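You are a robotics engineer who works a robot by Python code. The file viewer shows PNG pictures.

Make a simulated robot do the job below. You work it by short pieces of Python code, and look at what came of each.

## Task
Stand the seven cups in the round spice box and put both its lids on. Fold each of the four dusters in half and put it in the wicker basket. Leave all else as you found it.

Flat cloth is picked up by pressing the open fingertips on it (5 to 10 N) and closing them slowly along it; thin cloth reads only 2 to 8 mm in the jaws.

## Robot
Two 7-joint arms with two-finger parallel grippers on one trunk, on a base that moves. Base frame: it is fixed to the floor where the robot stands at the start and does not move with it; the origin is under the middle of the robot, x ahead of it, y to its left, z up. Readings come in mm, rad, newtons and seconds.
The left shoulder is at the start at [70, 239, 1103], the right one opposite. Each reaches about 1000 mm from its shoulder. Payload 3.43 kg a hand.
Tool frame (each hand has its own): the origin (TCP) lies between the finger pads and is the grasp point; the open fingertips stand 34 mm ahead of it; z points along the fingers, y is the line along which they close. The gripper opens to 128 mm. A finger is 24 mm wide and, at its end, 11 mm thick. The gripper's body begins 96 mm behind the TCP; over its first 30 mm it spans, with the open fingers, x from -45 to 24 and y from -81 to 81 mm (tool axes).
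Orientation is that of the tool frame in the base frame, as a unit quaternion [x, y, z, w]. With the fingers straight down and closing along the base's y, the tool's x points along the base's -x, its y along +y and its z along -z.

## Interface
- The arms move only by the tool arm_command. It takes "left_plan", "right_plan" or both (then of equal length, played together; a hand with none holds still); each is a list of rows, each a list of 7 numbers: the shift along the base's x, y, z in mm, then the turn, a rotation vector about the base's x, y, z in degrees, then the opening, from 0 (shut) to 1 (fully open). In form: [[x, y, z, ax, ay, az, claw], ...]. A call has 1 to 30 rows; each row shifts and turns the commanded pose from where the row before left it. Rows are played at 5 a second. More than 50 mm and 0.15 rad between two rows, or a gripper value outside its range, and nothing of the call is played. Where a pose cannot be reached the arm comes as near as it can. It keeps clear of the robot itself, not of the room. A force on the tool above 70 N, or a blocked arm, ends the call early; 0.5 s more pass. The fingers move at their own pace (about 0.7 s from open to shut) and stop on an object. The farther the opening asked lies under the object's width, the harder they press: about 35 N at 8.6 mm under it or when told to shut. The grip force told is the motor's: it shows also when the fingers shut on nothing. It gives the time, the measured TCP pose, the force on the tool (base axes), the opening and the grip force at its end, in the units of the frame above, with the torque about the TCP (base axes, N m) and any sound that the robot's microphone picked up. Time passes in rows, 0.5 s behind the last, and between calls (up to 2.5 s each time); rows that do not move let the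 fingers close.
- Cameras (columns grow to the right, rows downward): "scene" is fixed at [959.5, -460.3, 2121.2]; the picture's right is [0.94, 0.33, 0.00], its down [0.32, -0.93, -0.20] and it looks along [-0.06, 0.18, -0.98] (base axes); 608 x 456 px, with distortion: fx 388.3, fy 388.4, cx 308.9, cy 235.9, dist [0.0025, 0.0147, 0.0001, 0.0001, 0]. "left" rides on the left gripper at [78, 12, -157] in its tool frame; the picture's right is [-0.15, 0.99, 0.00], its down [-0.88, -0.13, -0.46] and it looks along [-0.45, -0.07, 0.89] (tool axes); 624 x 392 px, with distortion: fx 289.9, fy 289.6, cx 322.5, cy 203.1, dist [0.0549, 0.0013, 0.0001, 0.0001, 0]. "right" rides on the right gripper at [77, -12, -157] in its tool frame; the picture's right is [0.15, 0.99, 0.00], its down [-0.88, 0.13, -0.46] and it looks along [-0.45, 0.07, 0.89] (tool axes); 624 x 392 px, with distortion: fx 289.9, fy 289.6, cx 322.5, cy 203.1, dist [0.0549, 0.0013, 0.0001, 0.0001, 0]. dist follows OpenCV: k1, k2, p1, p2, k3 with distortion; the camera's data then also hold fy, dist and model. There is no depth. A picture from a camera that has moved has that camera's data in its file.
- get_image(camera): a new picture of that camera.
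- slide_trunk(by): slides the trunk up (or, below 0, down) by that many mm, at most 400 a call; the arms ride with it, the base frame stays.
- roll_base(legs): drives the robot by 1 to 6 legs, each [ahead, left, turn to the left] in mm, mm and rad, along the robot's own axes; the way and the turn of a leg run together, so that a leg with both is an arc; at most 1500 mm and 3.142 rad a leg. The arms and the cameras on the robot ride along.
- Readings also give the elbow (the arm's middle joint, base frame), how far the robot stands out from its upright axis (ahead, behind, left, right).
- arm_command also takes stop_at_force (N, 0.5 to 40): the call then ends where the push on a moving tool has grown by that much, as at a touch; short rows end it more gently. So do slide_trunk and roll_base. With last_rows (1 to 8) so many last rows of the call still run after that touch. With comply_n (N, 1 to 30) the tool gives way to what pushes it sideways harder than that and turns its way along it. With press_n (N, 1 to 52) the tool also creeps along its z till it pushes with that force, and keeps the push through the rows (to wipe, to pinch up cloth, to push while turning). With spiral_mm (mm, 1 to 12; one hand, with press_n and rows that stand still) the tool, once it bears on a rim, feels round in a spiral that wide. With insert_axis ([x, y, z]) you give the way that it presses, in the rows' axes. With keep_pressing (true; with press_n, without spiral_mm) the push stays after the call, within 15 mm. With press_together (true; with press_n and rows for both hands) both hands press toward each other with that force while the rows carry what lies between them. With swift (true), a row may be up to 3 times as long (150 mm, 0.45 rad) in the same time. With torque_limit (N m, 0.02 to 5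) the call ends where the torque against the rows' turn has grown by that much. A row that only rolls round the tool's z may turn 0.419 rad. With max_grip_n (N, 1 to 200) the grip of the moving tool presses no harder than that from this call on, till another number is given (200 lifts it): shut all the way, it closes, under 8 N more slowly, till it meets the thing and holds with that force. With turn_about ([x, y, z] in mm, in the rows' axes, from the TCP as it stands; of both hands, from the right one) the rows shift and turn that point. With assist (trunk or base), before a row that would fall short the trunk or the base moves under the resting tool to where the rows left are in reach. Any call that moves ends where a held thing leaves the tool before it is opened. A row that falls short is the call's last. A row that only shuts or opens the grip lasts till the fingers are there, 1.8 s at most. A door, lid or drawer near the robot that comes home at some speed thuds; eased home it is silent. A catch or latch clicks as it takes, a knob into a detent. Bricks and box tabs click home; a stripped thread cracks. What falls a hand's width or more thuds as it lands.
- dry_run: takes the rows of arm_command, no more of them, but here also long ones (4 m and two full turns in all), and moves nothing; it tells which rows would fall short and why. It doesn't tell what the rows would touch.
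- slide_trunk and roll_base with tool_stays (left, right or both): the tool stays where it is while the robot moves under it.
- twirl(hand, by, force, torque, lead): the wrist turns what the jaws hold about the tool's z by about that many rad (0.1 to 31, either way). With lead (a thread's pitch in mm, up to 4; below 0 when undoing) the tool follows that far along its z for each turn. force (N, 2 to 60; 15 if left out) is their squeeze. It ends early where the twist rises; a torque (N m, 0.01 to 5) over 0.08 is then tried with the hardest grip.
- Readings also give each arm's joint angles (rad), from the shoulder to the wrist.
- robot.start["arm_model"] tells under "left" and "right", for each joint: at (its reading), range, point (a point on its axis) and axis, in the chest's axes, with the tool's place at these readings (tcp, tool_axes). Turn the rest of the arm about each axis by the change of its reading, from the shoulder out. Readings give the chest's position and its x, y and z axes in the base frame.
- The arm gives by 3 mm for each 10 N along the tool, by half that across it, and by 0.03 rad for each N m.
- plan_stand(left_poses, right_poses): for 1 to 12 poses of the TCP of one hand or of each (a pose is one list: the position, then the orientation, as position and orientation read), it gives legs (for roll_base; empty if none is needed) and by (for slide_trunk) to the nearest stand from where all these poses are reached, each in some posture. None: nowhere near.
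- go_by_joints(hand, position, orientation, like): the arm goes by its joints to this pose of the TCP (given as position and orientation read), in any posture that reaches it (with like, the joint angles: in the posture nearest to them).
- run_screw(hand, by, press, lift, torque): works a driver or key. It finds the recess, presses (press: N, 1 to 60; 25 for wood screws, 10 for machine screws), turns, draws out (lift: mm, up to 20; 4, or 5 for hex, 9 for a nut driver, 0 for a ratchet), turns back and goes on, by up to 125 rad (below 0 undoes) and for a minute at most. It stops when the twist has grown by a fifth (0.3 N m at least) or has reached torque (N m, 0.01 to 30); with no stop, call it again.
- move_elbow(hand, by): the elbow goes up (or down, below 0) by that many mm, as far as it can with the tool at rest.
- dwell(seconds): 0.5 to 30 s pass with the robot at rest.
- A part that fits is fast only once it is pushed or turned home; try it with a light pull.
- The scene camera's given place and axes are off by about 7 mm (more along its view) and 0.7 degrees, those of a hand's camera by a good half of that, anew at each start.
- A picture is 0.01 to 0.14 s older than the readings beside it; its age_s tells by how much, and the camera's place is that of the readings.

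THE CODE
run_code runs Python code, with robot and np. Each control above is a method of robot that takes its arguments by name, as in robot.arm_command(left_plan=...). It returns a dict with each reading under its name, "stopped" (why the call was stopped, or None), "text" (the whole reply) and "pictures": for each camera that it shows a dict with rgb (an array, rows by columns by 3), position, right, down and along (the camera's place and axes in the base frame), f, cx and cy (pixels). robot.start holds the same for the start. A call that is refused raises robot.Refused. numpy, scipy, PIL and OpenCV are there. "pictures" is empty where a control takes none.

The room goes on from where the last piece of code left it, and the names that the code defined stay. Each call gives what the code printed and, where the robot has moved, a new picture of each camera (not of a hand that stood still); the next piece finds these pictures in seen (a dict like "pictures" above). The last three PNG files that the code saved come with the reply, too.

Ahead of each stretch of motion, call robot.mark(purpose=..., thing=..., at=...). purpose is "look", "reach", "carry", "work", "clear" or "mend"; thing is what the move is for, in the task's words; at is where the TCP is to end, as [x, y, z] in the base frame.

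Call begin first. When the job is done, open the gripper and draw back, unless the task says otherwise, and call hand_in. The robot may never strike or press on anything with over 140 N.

Request:
begin()

```text
The code runs in /workdir/runs/start0.
time_s: 0.0
left_position: [563.2, 263.2, 994.3]
left_orientation: [-0.001, 1.0, 0.0, -0.001]
left_force: [0.0, 0.0, 0.0]
left_wrist_torque: [0.0, 0.0, 0.0]
left_opening: 128.1
left_finger_force: 0.1
left_joint angles: [1.833, 0.845, -1.573, 1.892, 1.796, -1.698, 1.061]
left_elbow: [368.0, 538.0, 1183.0]
right_position: [478.1, -209.5, 982.5]
right_orientation: [0.0, 1.0, 0.0, -0.001]
right_force: [0.0, 0.0, 0.0]
right_wrist_torque: [0.0, 0.0, 0.0]
right_opening: 128.1
right_finger_force: 0.0
right_joint angles: [1.789, 0.82, -1.487, 2.173, -1.311, 1.684, -1.768]
right_elbow: [378.0, -531.0, 1174.0]
trunk travel left (down, up): [-583.0, 357.0]
robot x, y, heading: [-2.3, 4.2, -0.005]
stands out: [620.0, 300.0, 610.0, 600.0]
chest position: [4.4, 0.1, 1102.6]
chest axes: [[1.0, 0.0, -0.0039], [0.0, 1.0, -0.0001], [0.0039, 0.0001, 1.0]]
at 0 s; pictures: scene, right, left
```

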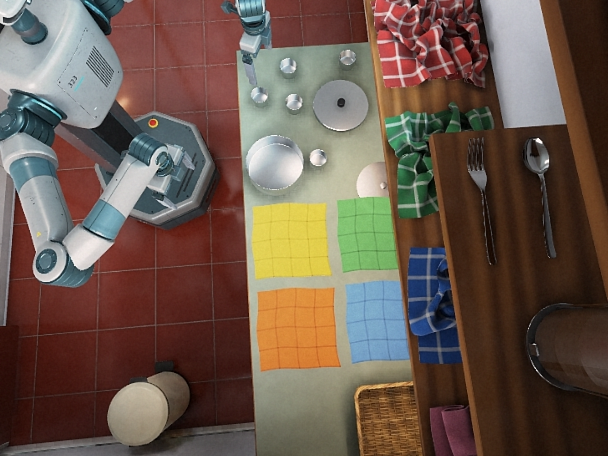

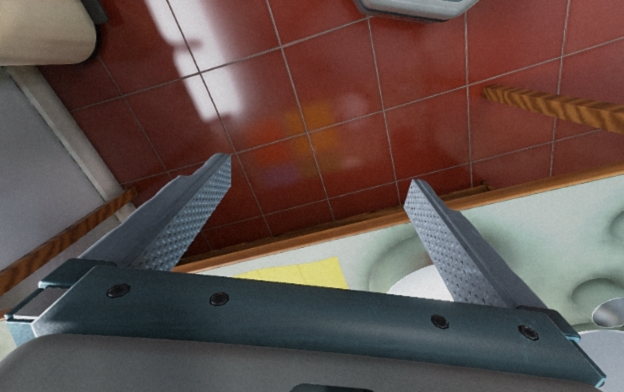

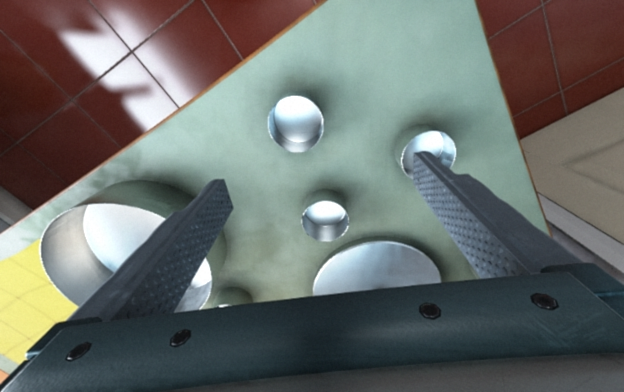

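```python
import cv2, json
from PIL import Image
print(robot.start.keys())
for k,v in robot.start['pictures'].items():
    print(k,{a:b for a,b in v.items() if a!='rgb'})
print(robot.start['arm_model'])
p=robot.start['pictures']['scene']['rgb']
Image.fromarray(p).crop((220,20,440,240)).resize((1100,1100),Image.LANCZOS).save('a.png')
Image.fromarray(p).crop((220,180,496,456)).resize((1104,1104),Image.LANCZOS).save('b.png')
Image.fromarray(p).resize((1216,912),Image.LANCZOS).save('c.png')
```

```text
dict_keys(['stopped', 'text', 'time_s', 'left_position', 'left_orientation', 'left_force', 'left_wrist_torque', 'left_opening', 'left_finger_force', 'left_joint angles', 'left_elbow', 'right_position', 'right_orientation', 'right_force', 'right_wrist_torque', 'right_opening', 'right_finger_force', 'right_joint angles', 'right_elbow', 'trunk travel left (down, up)', 'robot x, y, heading', 'stands out', 'chest position', 'chest axes', 'pictures', 'arm_model'])
scene {'position': array([ 959.5, -460.3, 2121.2]), 'right': array([0.9437, 0.3307, 0.    ]), 'down': array([ 0.3243, -0.9256, -0.1951]), 'along': array([-0.0645,  0.1841, -0.9808]), 'f': 388.3, 'cx': 308.9, 'cy': 235.9, 'fy': 388.4, 'dist': array([0.0025, 0.0147, 0.0001, 0.0001, 0.    ]), 'model': 'radial', 'age_s': 0.047}
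right {'position': array([ 400.5, -221.2, 1138.8]), 'right': array([-0.145 ,  0.9894,  0.0015]), 'down': array([0.8818, 0.1286, 0.4537]), 'along': array([ 0.4488,  0.0671, -0.8911]), 'f': 289.9, 'cx': 322.5, 'cy': 203.1, 'fy': 289.6, 'dist': array([0.0549, 0.0013, 0.0001, 0.0001, 0.    ]), 'model': 'radial', 'age_s': 0.022}
left {'position': array([ 486.7,  274.3, 1151. ]), 'right': array([1.471e-01, 9.892e-01, 1.000e-04]), 'down': array([ 0.8813, -0.1311,  0.454 ]), 'along': array([ 0.449 , -0.0667, -0.891 ]), 'f': 289.9, 'cx': 322.5, 'cy': 203.1, 'fy': 289.6, 'dist': array([0.0549, 0.0013, 0.0001, 0.0001, 0.    ]), 'model': 'radial', 'age_s': 0.041}
{'left': {'at': [1.83172, 0.84491, -1.57237, 1.89124, 1.79507, -1.69751, 1.06151], 'range': [[-1.15192, 2.96706], [-0.40143, 2.56563], [-2.56563, 2.56563], [0.03491, 2.51327], [-2.86234, 2.86234], [-2.00713, 2.00713], [-3.00197, 3.00197]], 'point': [[65.6, 163.2, 0.6], [65.6, 239.3, 0.7], [148.0, 335.4, 23.0], [363.7, 538.0, 81.5], [443.1, 461.1, 102.8], [553.7, 263.0, 132.5], [554.1, 263.0, 77.5]], 'axis': [[0.0, -1.0, -0.0001], [-0.2618, -0.0001, 0.9651], [-0.6407, -0.7478, -0.1739], [0.2608, 0.0011, -0.9654], [-0.4836, 0.8656, -0.1296], [-0.8726, -0.4884, -0.0059], [-0.0067, 0.0, 1.0]], 'slides': [False, False, False, False, False, False, False], 'tcp': [555.3, 263.0, -103.5], 'tool_axes': [[-1.0, -0.001, -0.0067], [-0.001, 1.0, 0.0], [0.0067, 0.0, -1.0]]}, 'right': {'at': [1.78879, 0.8203, -1.48615, 2.17381, -1.31074, 1.68442, -1.76715], 'range': [[-1.15192, 2.96706], [-0.40143, 2.56563], [-2.56563, 2.56563], [0.03491, 2.51327], [-2.86234, 2.86234], [-2.00713, 2.00713], [-3.00197, 3.00197]], 'point': [[65.6, -163.4, 0.6], [65.6, -239.6, 0.6], [151.1, -333.6, 19.9], [373.2, -530.7, 72.8], [424.7, -432.9, 93.7], [468.9, -209.8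, 120.0], [469.2, -209.8, 65.0]], 'axis': [[0.0, -1.0, -0.0001], [0.2201, 0.0001, -0.9755], [0.6652, -0.7314, 0.15], [-0.2796, -0.0577, 0.9584], [0.1929, 0.9744, 0.115], [-0.9808, 0.1949, -0.0061], [0.0063, 0.0004, -1.0]], 'slides': [False, False, False, False, False, False, False], 'tcp': [470.4, -209.7, -116.0], 'tool_axes': [[-1.0, -0.0003, -0.0063], [-0.0003, 1.0, 0.0004], [0.0063, 0.0004, -1.0]]}}
at 0 s; pictures: a.png, b.png, c.png
```

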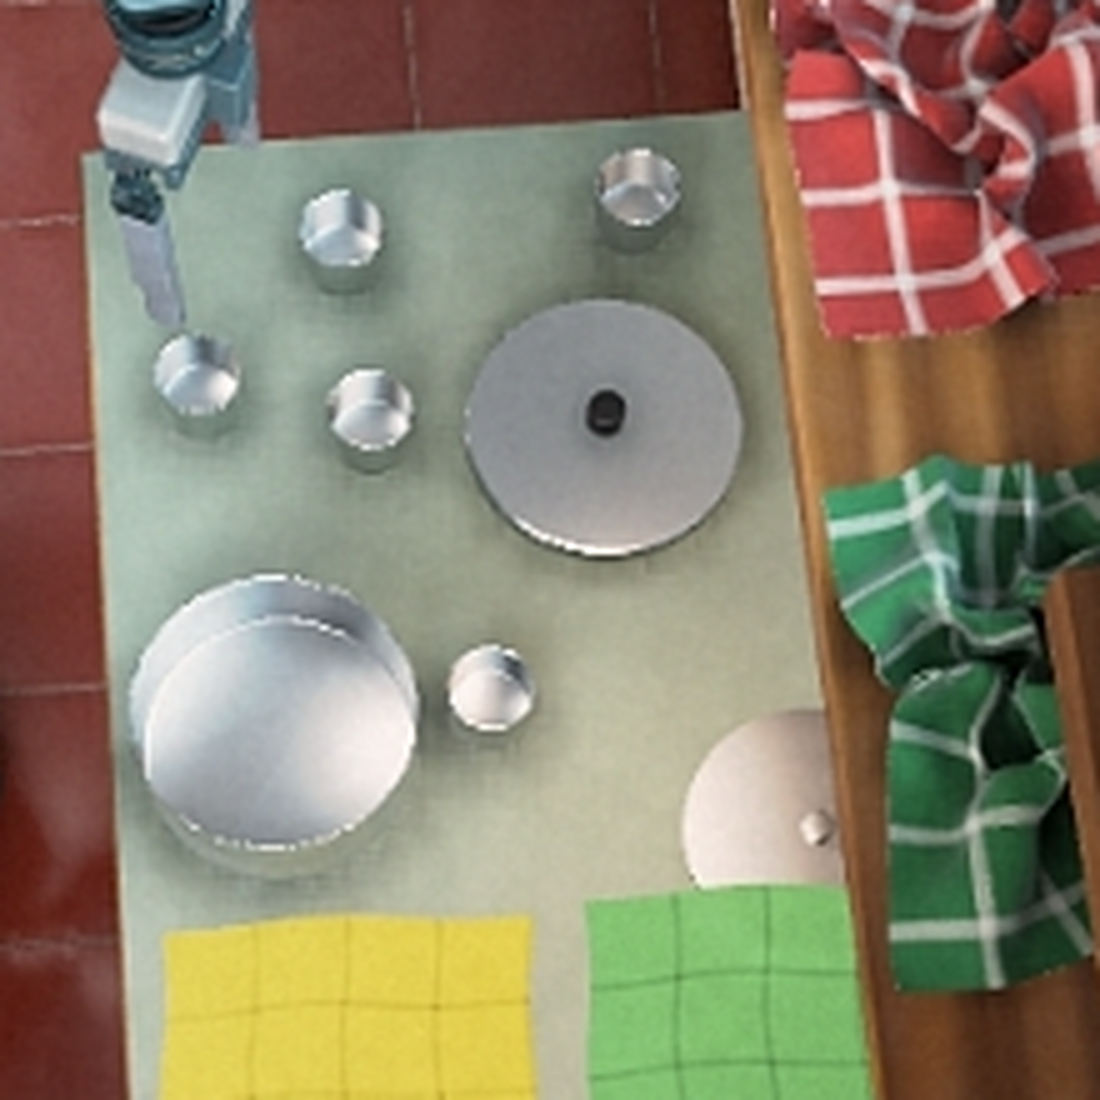

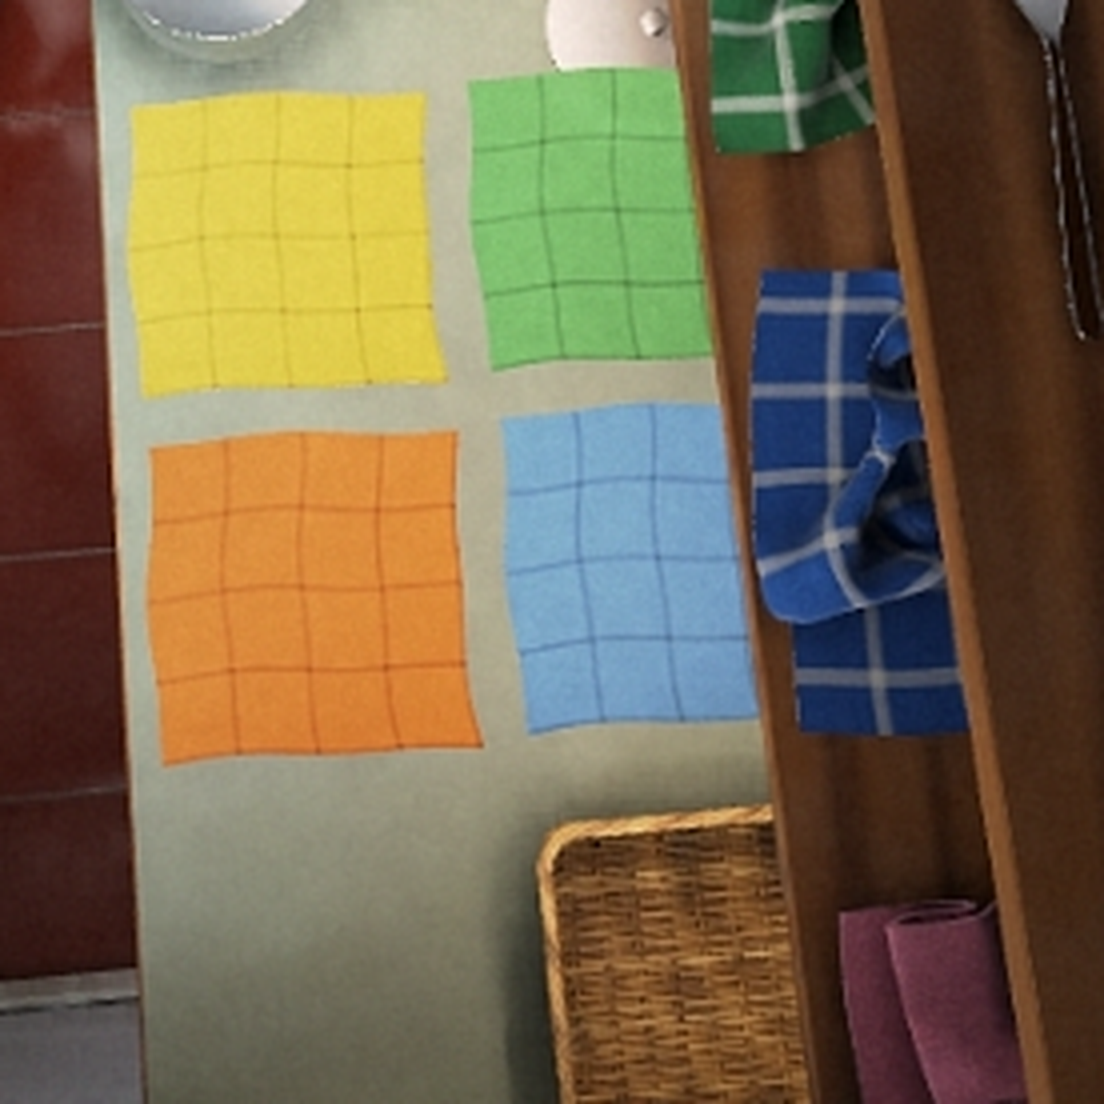

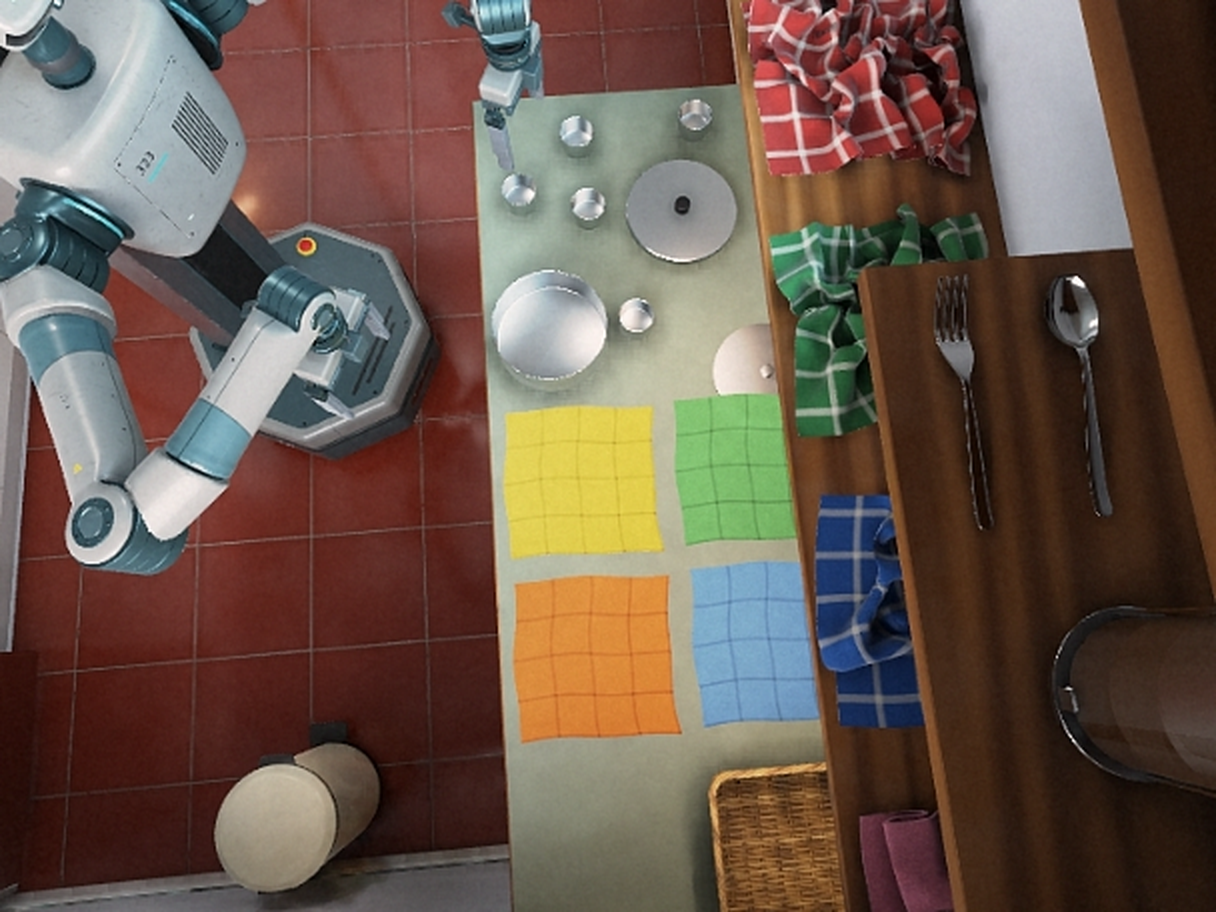

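```python
from scipy.spatial.transform import Rotation as R
from scipy.optimize import least_squares
def K(c): return np.array([[c['f'],0,c['cx']],[0,c['fy'],c['cy']],[0,0,1.]])
def M(c): return np.array([c['right'],c['down'],c['along']],float)
def ray(c,u,v):
    p=cv2.undistortPoints(np.array([[[u,v]]],float),K(c),np.array(c['dist'],float))[0,0]
    d=M(c).T@np.array([p[0],p[1],1.]); return d/np.linalg.norm(d)
def hit(c,u,v,z):
    d=ray(c,u,v); o=np.array(c['position'],float); return o+d*(z-o[2])/d[2]
def proj(c,P):
    P=np.atleast_2d(np.array(P,float)); q=(P-np.array(c['position']))@M(c).T
    x=q[:,0]/q[:,2]; y=q[:,1]/q[:,2]; k1,k2,p1,p2,k3=c['dist']; r2=x*x+y*y
    s=1+k1*r2+k2*r2*r2+k3*r2**3
    xd=x*s+2*p1*x*y+p2*(r2+2*x*x); yd=y*s+p1*(r2+2*y*y)+2*p2*x*y
    return np.stack([c['f']*xd+c['cx'],c['fy']*yd+c['cy']],1)
def tri(obs):
    A=np.zeros((3,3));b=np.zeros(3)
    for c,u,v in obs:
        d=ray(c,u,v);Q=np.eye(3)-np.outer(d,d);A+=Q;b+=Q@np.array(c['position'])
    P=np.linalg.solve(A,b)
    return P,[np.round(proj(c,P)[0]-[u,v],1) for c,u,v in obs]
def zoom(c,box,s,fn,grid=True):
    im=c['rgb'] if isinstance(c,dict) else c
    x0,y0,x1,y1=box
    o=cv2.resize(np.ascontiguousarray(im[y0:y1,x0:x1]),None,fx=s,fy=s,interpolation=cv2.INTER_CUBIC)
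    if grid:
        st=20 if s>=3 else 50
        for x in range((x0+st-1)//st*st,x1,st):
            X=int((x-x0+.5)*s); cv2.line(o,(X,0),(X,8),(255,255,0),1); cv2.putText(o,str(x),(X-12,20),0,.4,(255,255,0),1)
        for y in range((y0+st-1)//st*st,y1,st):
            Y=int((y-y0+.5)*s); cv2.line(o,(0,Y),(8,Y),(255,255,0),1); cv2.putText(o,str(y),(10,Y+4),0,.4,(255,255,0),1)
    Image.fromarray(o).save(fn)
S0=robot.start['pictures']['scene'];L0=robot.start['pictures']['left'];R0=robot.start['pictures']['right']
zoom(L0,(0,0,624,392),2,'a.png');zoom(R0,(0,0,624,392),2,'b.png')
def sc(x,y): return (220+x/5-.5,20+y/5-.5)
for n,s,l in [('c1',sc(197,373),(296,124)),('c2',sc(342,227),(428.5,156)),('c3',sc(371,408),(325.5,220))]:
    print(n,tri([(S0,*s),(L0,*l)]))
print(tri([(S0,*sc(163,935)),(L0,41,240)]))
print(tri([(S0,*sc(163,935)),(R0,337,257)]))
```

```text
c1 (array([537.99455096, 227.98007141, 831.68881734]), [array([ 3.4, -1.2]), array([-9.5, -8.7])])
c2 (array([594.85861775, 364.14242948, 848.90030262]), [array([ 1.5, -2. ]), array([-7.8, -3.1])])
c3 (array([663.17050638, 243.10319235, 833.95829238]), [array([ 2.3, -1.8]), array([-6.9, -4.4])])
(array([ 658.34582512, -169.77704016,  786.17388178]), [array([ 4. , -0.4]), array([-11. ,  -5.9])])
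(array([ 649.8809728 , -171.3653429 ,  804.37075682]), [array([ 0.9, -2.2]), array([-5.6, -1.5])])
at 0 s; pictures: a.png, b.png
```

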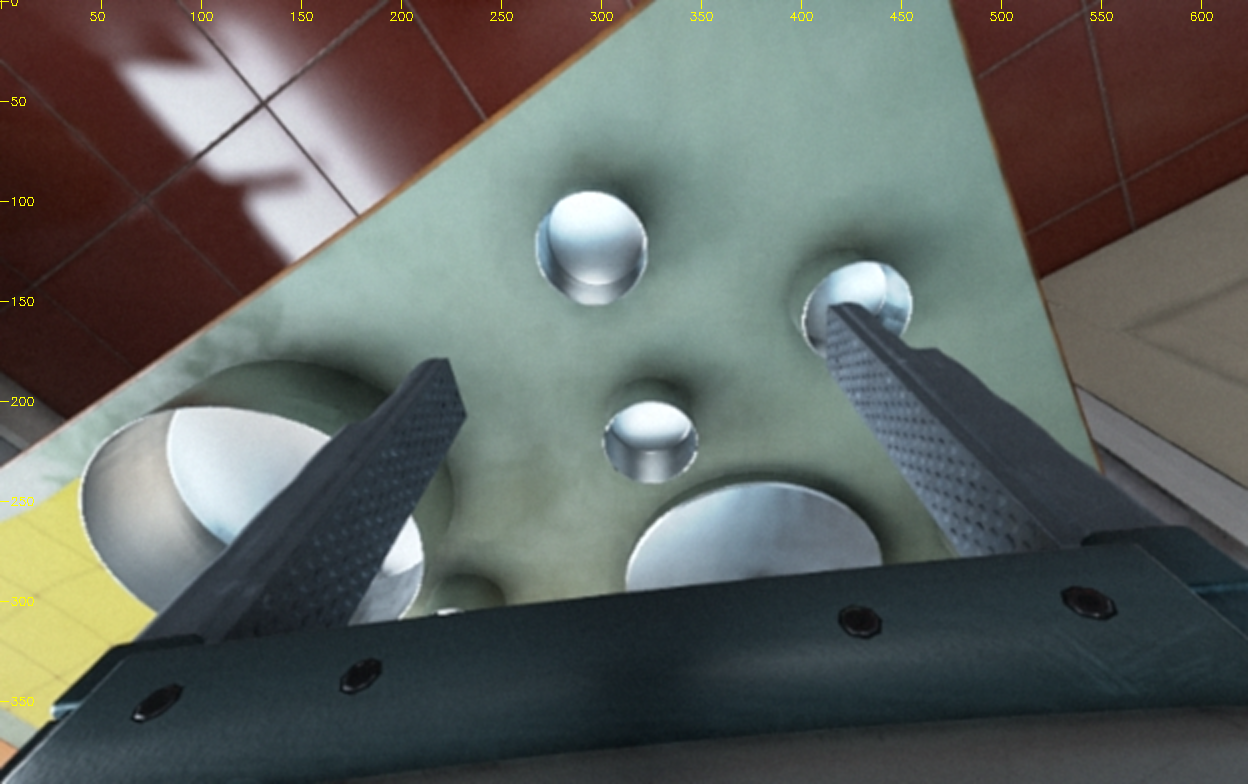

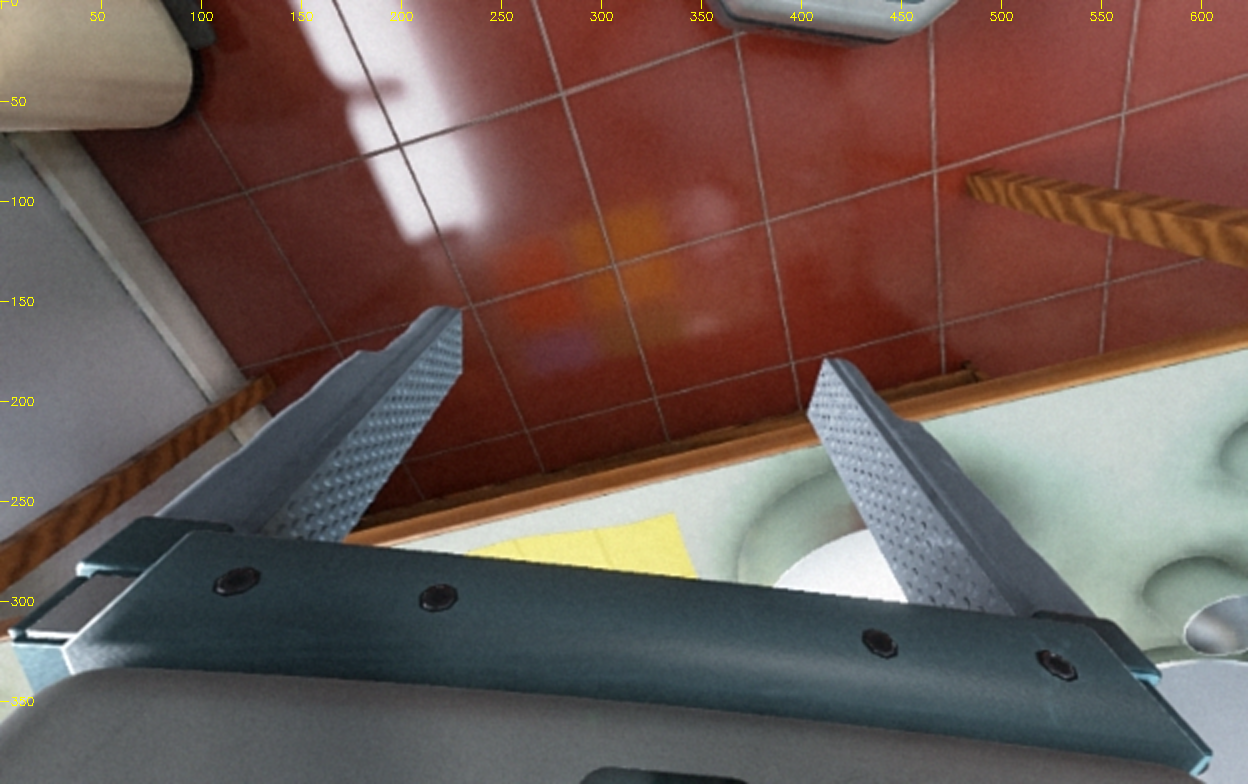

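```python
def grab(cam):
    r=robot.get_image(camera=cam); return r['pictures'][cam]
def avg(cam,n=6):
    ps=[grab(cam) for _ in range(n)]; c=dict(ps[-1]); c['rgb']=np.mean([p['rgb'].astype(float) for p in ps],0).round().astype(np.uint8); return c
S0=avg('scene',8);L0=avg('left',4);R0=avg('right',4)
for z in (800,):
    for n,p in [('FL',(236.6,51)),('F2',(255,455)),('BL',(369,42)),('Y',sc(163,935))]:
        print(n,hit(S0,*p,z).round())
for p in [(326,0),(0,233),(474,0),(550,234)]: print('L',hit(L0,*p,800).round())
for p in [(200,273),(623,174)]: print('R',hit(R0,*p,800).round())
for z in (1100,1200,1300,1400):
    print(z,[hit(S0,*p,z).round() for p in [(364,0),(424,455)]])
for z in (1500,1600,1700):
    print(z,[hit(S0,*p,z).round() for p in [(429,135),(476,455)]])
zoom(S0,(330,0,608,456),3,'a.png')
```

```text
FL [373. 377. 800.]
F2 [ 944. -924.  800.]
BL [839. 581. 800.]
Y [ 649. -179.  800.]
L [442. 284. 800.]
L [ 644. -188.  800.]
L [466. 426. 800.]
L [758. 553. 800.]
R [ 712. -357.  800.]
R [481. 152. 800.]
1100 [array([ 809.,  476., 1100.]), array([1331., -684., 1100.])]
1200 [array([ 823.,  385., 1200.]), array([1294., -662., 1200.])]
1300 [array([ 838.,  293., 1300.]), array([1258., -640., 1300.])]
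1400 [array([ 853.,  201., 1400.]), array([1222., -618., 1400.])]
1500 [array([1055., -109., 1500.]), array([1257., -571., 1500.])]
1600 [array([1040., -165., 1600.]), array([1209., -553., 1600.])]
1700 [array([1024., -222., 1700.]), array([1161., -535., 1700.])]
at 0 s; pictures: a.png
```

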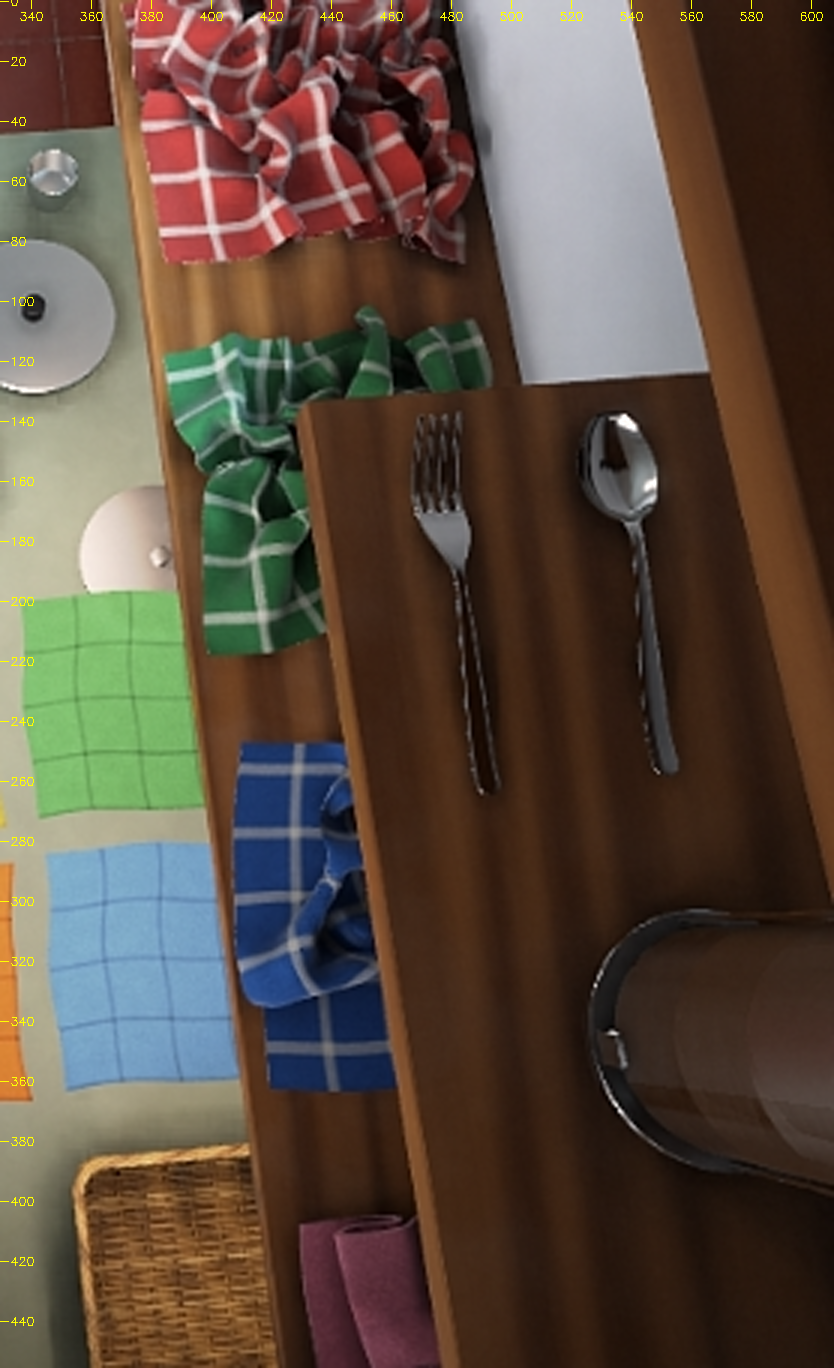

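```python
TH=np.radians(23.7)
U=np.array([np.cos(TH),np.sin(TH),0]);V=np.array([-np.sin(TH),np.cos(TH),0]);Z=np.array([0,0,1.])
RT=np.array([U,V,Z]).T
def W(p): return RT@np.array(p,float)      # table axes -> base
def T(P): return RT.T@np.array(P,float)
def ortho(c,u0,u1,v0,v1,z,s,fn=None,st=50):
    # picture: up = +u, left = +v
    us=u1-(np.arange(int((u1-u0)*s))+.5)/s; vs=v1-(np.arange(int((v1-v0)*s))+.5)/s
    VV,UU=np.meshgrid(vs,us); P=np.stack([UU,VV,np.full_like(UU,z)],-1).reshape(-1,3)@RT.T
    q=proj(c,P); dep=(P-c['position'])@np.array(c['along']); q[dep<20]=-10
    q=q.reshape(len(us),len(vs),2).astype(np.float32)
    o=cv2.remap(np.ascontiguousarray(c['rgb']),q[...,0],q[...,1],cv2.INTER_CUBIC)
    if fn:
        g=o.copy()
        for u in range(int(np.ceil(u0/st))*st,int(u1),st):
            y=int((u1-u)*s); cv2.line(g,(0,y),(g.shape[1],y),(255,0,255),1)
        for v in range(int(np.ceil(v0/st))*st,int(v1),st):
            x=int((v1-v)*s); cv2.line(g,(x,0),(x,g.shape[0]),(255,0,255),1)
        g=(0.25*g+0.75*o).astype(np.uint8)
        for u in range(int(np.ceil(u0/st))*st,int(u1),st): cv2.putText(g,str(u),(2,int((u1-u)*s)+4),0,.4,(255,255,0),1)
        for v in range(int(np.ceil(v0/st))*st,int(v1),st*(1 if s*st>45 else 2)): cv2.putText(g,str(v),(int((v1-v)*s)-14,12),0,.4,(255,255,0),1)
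        Image.fromarray(g).save(fn)
    return o
ortho(S0,400,1150,-1300,300,800,0.9,'a.png')
ortho(L0,400,1150,-600,300,800,1.2,'b.png')
for z in (1100,1200,1300,1400,1500):
    print(z,[T(hit(S0,*p,z)).round() for p in [(364,0),(424,455),(483,0),(503,128)]])
for z in (1500,1600,1700):
    print(z,[T(hit(S0,*p,z)).round() for p in [(429,135),(476,455),(567,125)]])
print(T([563,263,994]),T([478,-209,982]),T(S0['position']))
print([T(hit(S0,*p,0)).round() for p in [(165,395),(150,400),(10,448),(250,424),(10,330)]])
```

```text
1100 [array([ 932.,  111., 1100.]), array([  944., -1161.,  1100.]), array([1291.,   81., 1100.]), array([1281., -336., 1100.])]
1200 [array([ 909.,   21., 1200.]), array([  919., -1126.,  1200.]), array([1232.,   -6., 1200.]), array([1223., -382., 1200.])]
1300 [array([ 885.,  -69., 1300.]), array([  895., -1092.,  1300.]), array([1174.,  -93., 1300.]), array([1166., -428., 1300.])]
1400 [array([ 862., -159., 1400.]), array([  870., -1057.,  1400.]), array([1115., -180., 1400.]), array([1108., -475., 1400.])]
1500 [array([ 839., -248., 1500.]), array([  846., -1022.,  1500.]), array([1057., -267., 1500.]), array([1051., -521., 1500.])]
1500 [array([ 922., -524., 1500.]), array([  921., -1028.,  1500.]), array([1160., -524., 1500.])]
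1600 [array([ 886., -569., 1600.]), array([ 885., -992., 1600.]), array([1085., -570., 1600.])]
1700 [array([ 849., -615., 1700.]), array([ 848., -957., 1700.]), array([1010., -615., 1700.])]
[621.23030531  14.52266379 994.        ] [ 353.6796343  -383.50451925  982.        ] [ 693.56169671 -807.14838342 2121.2       ]
[array([  -75., -1161.,     0.]), array([ -152., -1179.,     0.]), array([ -836., -1343.,     0.]), array([  353., -1333.,     0.]), array([-885., -770.,    0.])]
at 0 s; pictures: a.png, b.png
```

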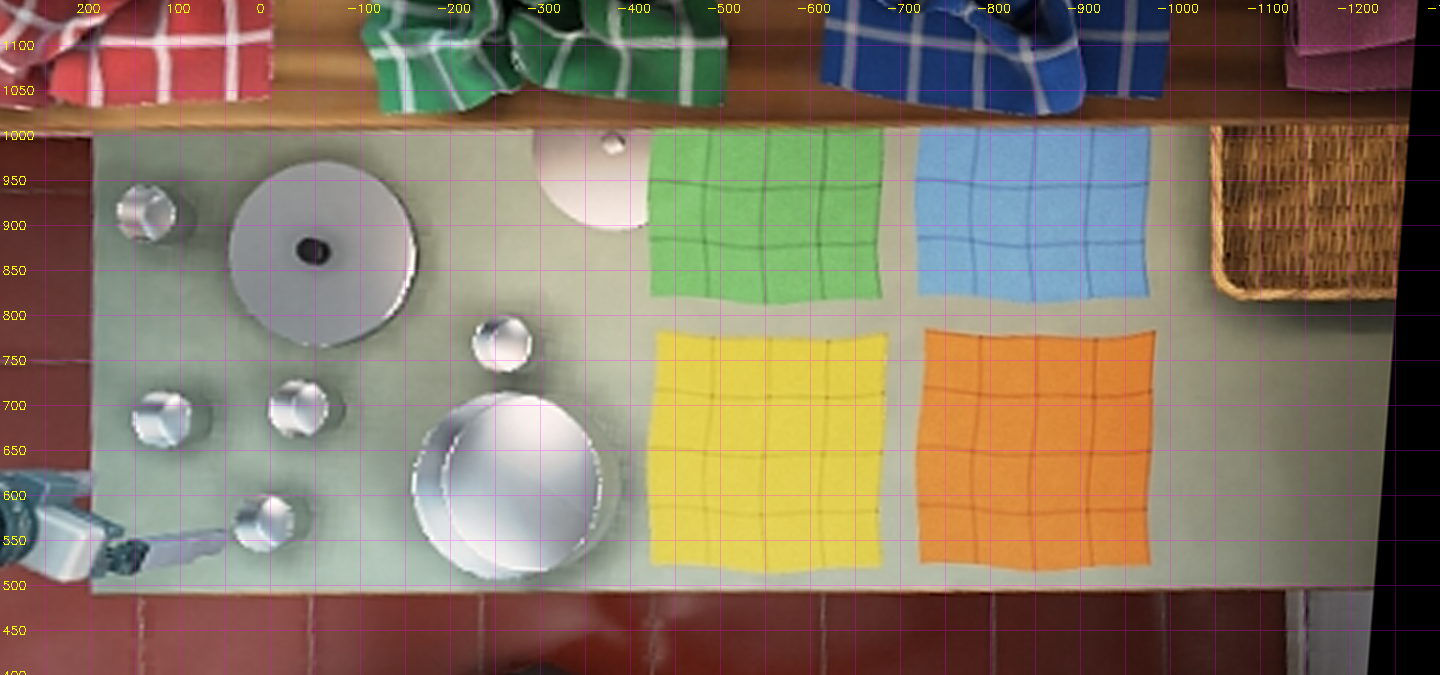

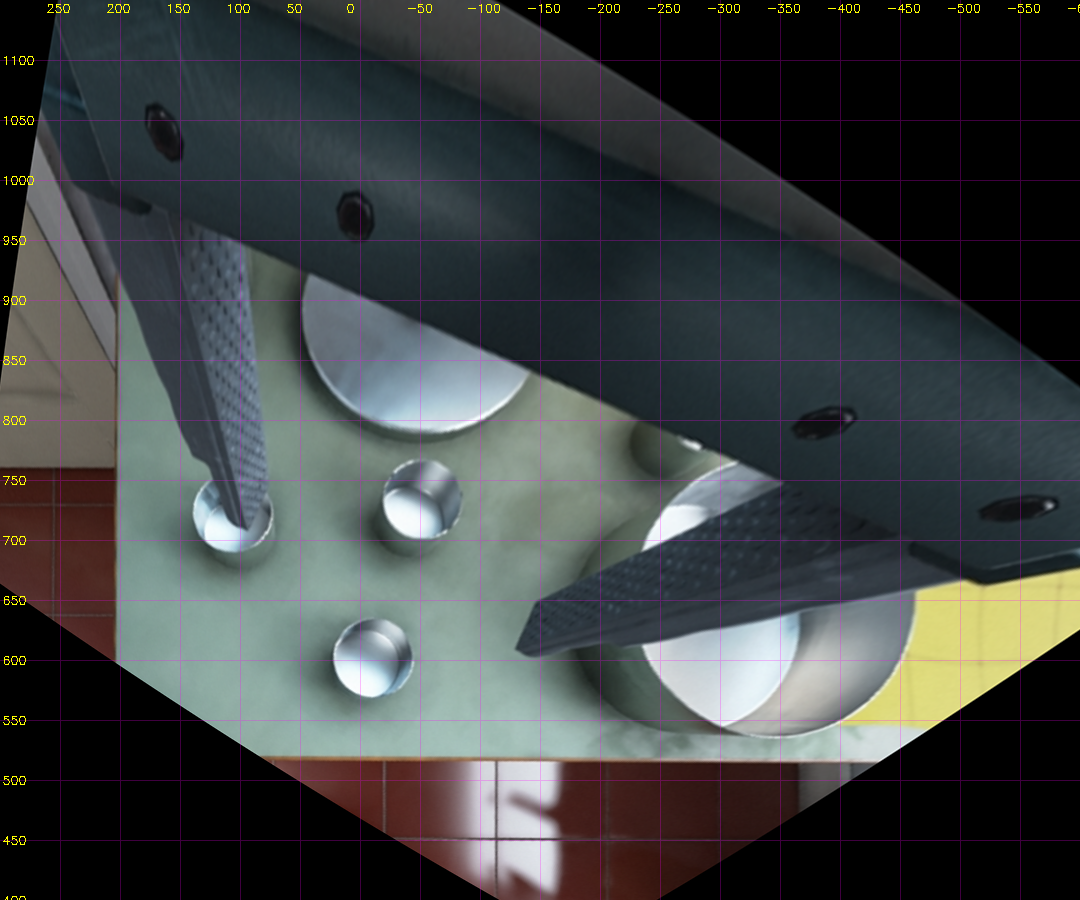

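```python
ST=dict(robot.start)
def upd(r):
    for k,v in r.items():
        if k not in('pictures',): ST[k]=v
    return r
def pos(h): return np.array(ST[h+'_position'],float)
def rot(h): return R.from_quat(ST[h+'_orientation'])
RD=R.from_matrix(np.array([-U,V,-Z]).T)
def ori(yaw=0,pitch=0,roll=0):
    # yaw about z (deg, from table axes), then pitch (fingers toward +u), roll (fingers toward +v)
    return R.from_rotvec(U*np.radians(roll))*R.from_rotvec(-V*np.radians(pitch))*R.from_rotvec(Z*np.radians(yaw))*RD
def rep(r=None,hs=('left','right')):
    if r is not None and r.get('stopped'): print('STOPPED',r['stopped'])
    for h in hs:
        d=(rot(h)*RD.inv()).as_rotvec(degrees=True)
        print(h,'T',T(pos(h)).round(1),'rv',T(d).round(1),'open',ST[h+'_opening'],'grip',ST[h+'_finger_force'],'F',T(ST[h+'_force']).round(1),'elb',T(ST[h+'_elbow']).round())
    if r is not None:
        for l in r['text'].split('\n'):
            if not l.startswith(('left_','right_','time_s','trunk travel','robot x','stands out','chest')): print('  |',l)
AM=robot.start['arm_model']
def fk(h,q):
    m=AM[h];Rr=np.eye(3);t=np.zeros(3);pts=[]
    for i in range(7):
        p=np.array(m['point'][i]);pts.append(Rr@p+t)
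        Ri=R.from_rotvec(np.array(m['axis'][i])*(q[i]-m['at'][i])).as_matrix()
        t=Rr@(p-Ri@p)+t;Rr=Rr@Ri
    return Rr@np.array(m['tcp'])+t,Rr@np.array(m['tool_axes']).T,np.array(pts)
def ik(h,Pt,Rt,base,q0=None,cz=1102.6):
    # Pt in table axes, base=(u,v,heading offset)
    Rc=R.from_rotvec(Z*(TH+base[2])).as_matrix();c=W([base[0],base[1],cz])
    P=Rc.T@(W(Pt)-c);Rm=Rc.T@Rt.as_matrix();q0=np.array(q0 if q0 is not None else ST[h+'_joint angles'])
    rg=np.array(AM[h]['range'])
    def f(q):
        p,Rq,_=fk(h,q);return np.r_[p-P,300*R.from_matrix(Rq@Rm.T).as_rotvec(),2*(q-q0)]
    s=least_squares(f,np.clip(q0,rg[:,0]+.06,rg[:,1]-.06),bounds=(rg[:,0]+.05,rg[:,1]-.05))
    pts=fk(h,s.x)[2]
    return np.linalg.norm(s.fun[:6]).round(1),s.x.round(2),T(Rc@pts[3]+c).round()
for P in [(590,-10,850),(925,120,850),(1080,0,850),(1080,-200,850),(630,-290,900),(570,-290,840),(785,-275,850)]:
    print(P,ik('left',P,ori(),(290,-250,0)))
print(ik('right',(1010,-380,850),ori(),(290,-250,0)))
from scipy.interpolate import PchipInterpolator
from scipy.spatial.transform import Slerp
def samples(h,wps,n=None,step=40,astep=0.12,ease=True):
    # wps: (table pos, Rotation or None, opening mm or None); smooth path from the present pose
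    Ps=[T(pos(h))];Rs=[rot(h)];Cs=[CL[h]]
    for p,r_,c in wps:
        Ps.append(np.array(p,float));Rs.append(Rs[-1] if r_ is None else r_);Cs.append(Cs[-1] if c is None else c)
    d=[max(np.linalg.norm(Ps[i+1]-Ps[i])/step,(Rs[i+1]*Rs[i].inv()).magnitude()/astep,1e-3) for i in range(len(wps))]
    s=np.r_[0,np.cumsum(d)]
    if n is None: n=int(np.ceil(s[-1]*1.0))+(2 if ease and s[-1]>1.5 else 0)
    w=np.ones(n)
    if ease and n>=4: w[0]=.5;w[-1]=.35;w[-2]=.75
    t=np.minimum(np.cumsum(w)/w.sum()*s[-1],s[-1])
    return PchipInterpolator(s,np.array(Ps))(t),Slerp(s,R.concatenate(Rs))(t),np.interp(t,s,Cs)
def torows(h,P,Rr,C):
    rows=[];p=pos(h);r_=rot(h)
    for i in range(len(P)):
        q=W(P[i]);rows.append([*map(float,q-p),*map(float,(Rr[i]*r_.inv()).as_rotvec(degrees=True)),float(np.clip(C[i]/128,0,1))]);p=q;r_=Rr[i]
    return rows
def okrows(rows): return all(np.linalg.norm(r[:3])<49 and np.linalg.norm(r[3:6])<8.4 for r in rows)
CL={'left':128,'right':128}
def plan(d,hold=0,**k):
    n=max(len(samples(h,w,**k)[0]) for h,w in d.items())
    while True:
        out={h:torows(h,*samples(h,w,n=n,**k)) for h,w in d.items()}
        if all(okrows(r) for r in out.values()): break
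        n+=1
    for h in out: out[h]+= [[0,0,0,0,0,0,out[h][-1][6]]]*hold
    return {h+'_plan':r for h,r in out.items()}
def run(pl,quiet=False,**k):
    r=upd(robot.arm_command(**pl,**k))
    for key,rows in pl.items(): CL[key[:-5]]=rows[-1][6]*128
    if not quiet: rep(r,[key[:-5] for key in pl])
    return r
def dry(pl): print(robot.dry_run(**pl)['text'])
def mark(p,t,at): robot.mark(purpose=p,thing=t,at=[float(round(x,1)) for x in W(at)])
rep()
pl=plan({'right':[((440,-400,1010),ori(-15,35),None)]});print(len(pl['right_plan']));dry(pl)
```

```text
(590, -10, 850) (np.float64(72.9), array([ 1.78,  0.94, -1.93,  2.46,  1.66, -1.37,  1.48]), array([ 630.,  316., 1152.]))
(925, 120, 850) (np.float64(0.0), array([ 1.61,  0.91, -1.69,  1.6 ,  1.6 , -1.49,  0.69]), array([ 645.,  307., 1113.]))
(1080, 0, 850) (np.float64(0.1), array([ 1.58,  0.39, -1.67,  0.85,  1.64, -1.51,  0.46]), array([ 765.,  121., 1105.]))
(1080, -200, 850) (np.float64(0.1), array([ 1.57,  0.02, -1.68,  0.62,  1.66, -1.51,  0.6 ]), array([ 785.,  -36., 1102.]))
(630, -290, 900) (np.float64(0.0), array([ 1.71,  0.13, -1.59,  2.26,  1.68, -1.48,  2.13]), array([ 780.,   12., 1164.]))
(570, -290, 840) (np.float64(0.0), array([ 1.52,  0.03, -1.63,  2.39,  1.49, -1.57,  2.35]), array([ 784.,  -28., 1079.]))
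(785, -275, 850) (np.float64(0.0), array([ 1.59,  0.25, -1.65,  1.9 ,  1.57, -1.5 ,  1.65]), array([ 779.,   62., 1111.]))
(np.float64(0.0), array([ 1.58,  0.37, -1.64,  1.24, -1.54,  1.51, -2.28]), array([ 767., -614., 1105.]))
left T [621.5  14.6 994.3] rv [  0.    0.1 -23.6] open 128.1 grip 0.1 F [0. 0. 0.] elb [ 553.  345. 1183.]
right T [ 353.6 -384.   982.5] rv [  0.    0.1 -23.7] open 128.1 grip 0.0 F [0. 0. 0.] elb [ 133. -638. 1174.]
8
every row is in reach
at 0 s; pictures: scene
```

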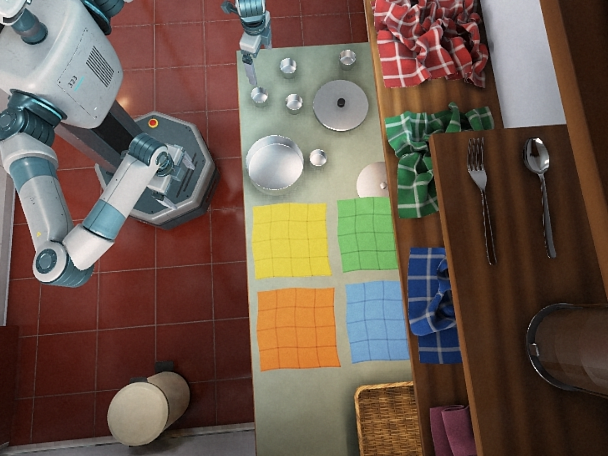

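```python
def Rz(d): return R.from_rotvec(Z*np.radians(d))
pl=plan({'right':[((470,-400,1040),Rz(-8)*ori(0,68),None)]});print(len(pl['right_plan']))
t=robot.dry_run(**pl)['text'];print(t)
if 'every row' in t:
    mark('look','the two hidden cups and the shelf over them',(470,-400,1040))
    r=run(pl);R1=avg('right',5);zoom(R1,(0,0,624,392),2,'a.png')
    Image.fromarray(R1['rgb'][::-1,::-1]).resize((1560,980),Image.LANCZOS).save('b.png')
```

```text
13
every row is in reach
right T [ 471.5 -400.9 1040.5] rv [ -4.5 -67.7  -7. ] open 128.1 grip 0.1 F [-3.3  1.7  0.7] elb [  82. -662. 1109.]
  | right joints allow a turn about the tool's z of: [0.0, 0.0]
at 3 s; pictures: scene, right, a.png, b.png
```

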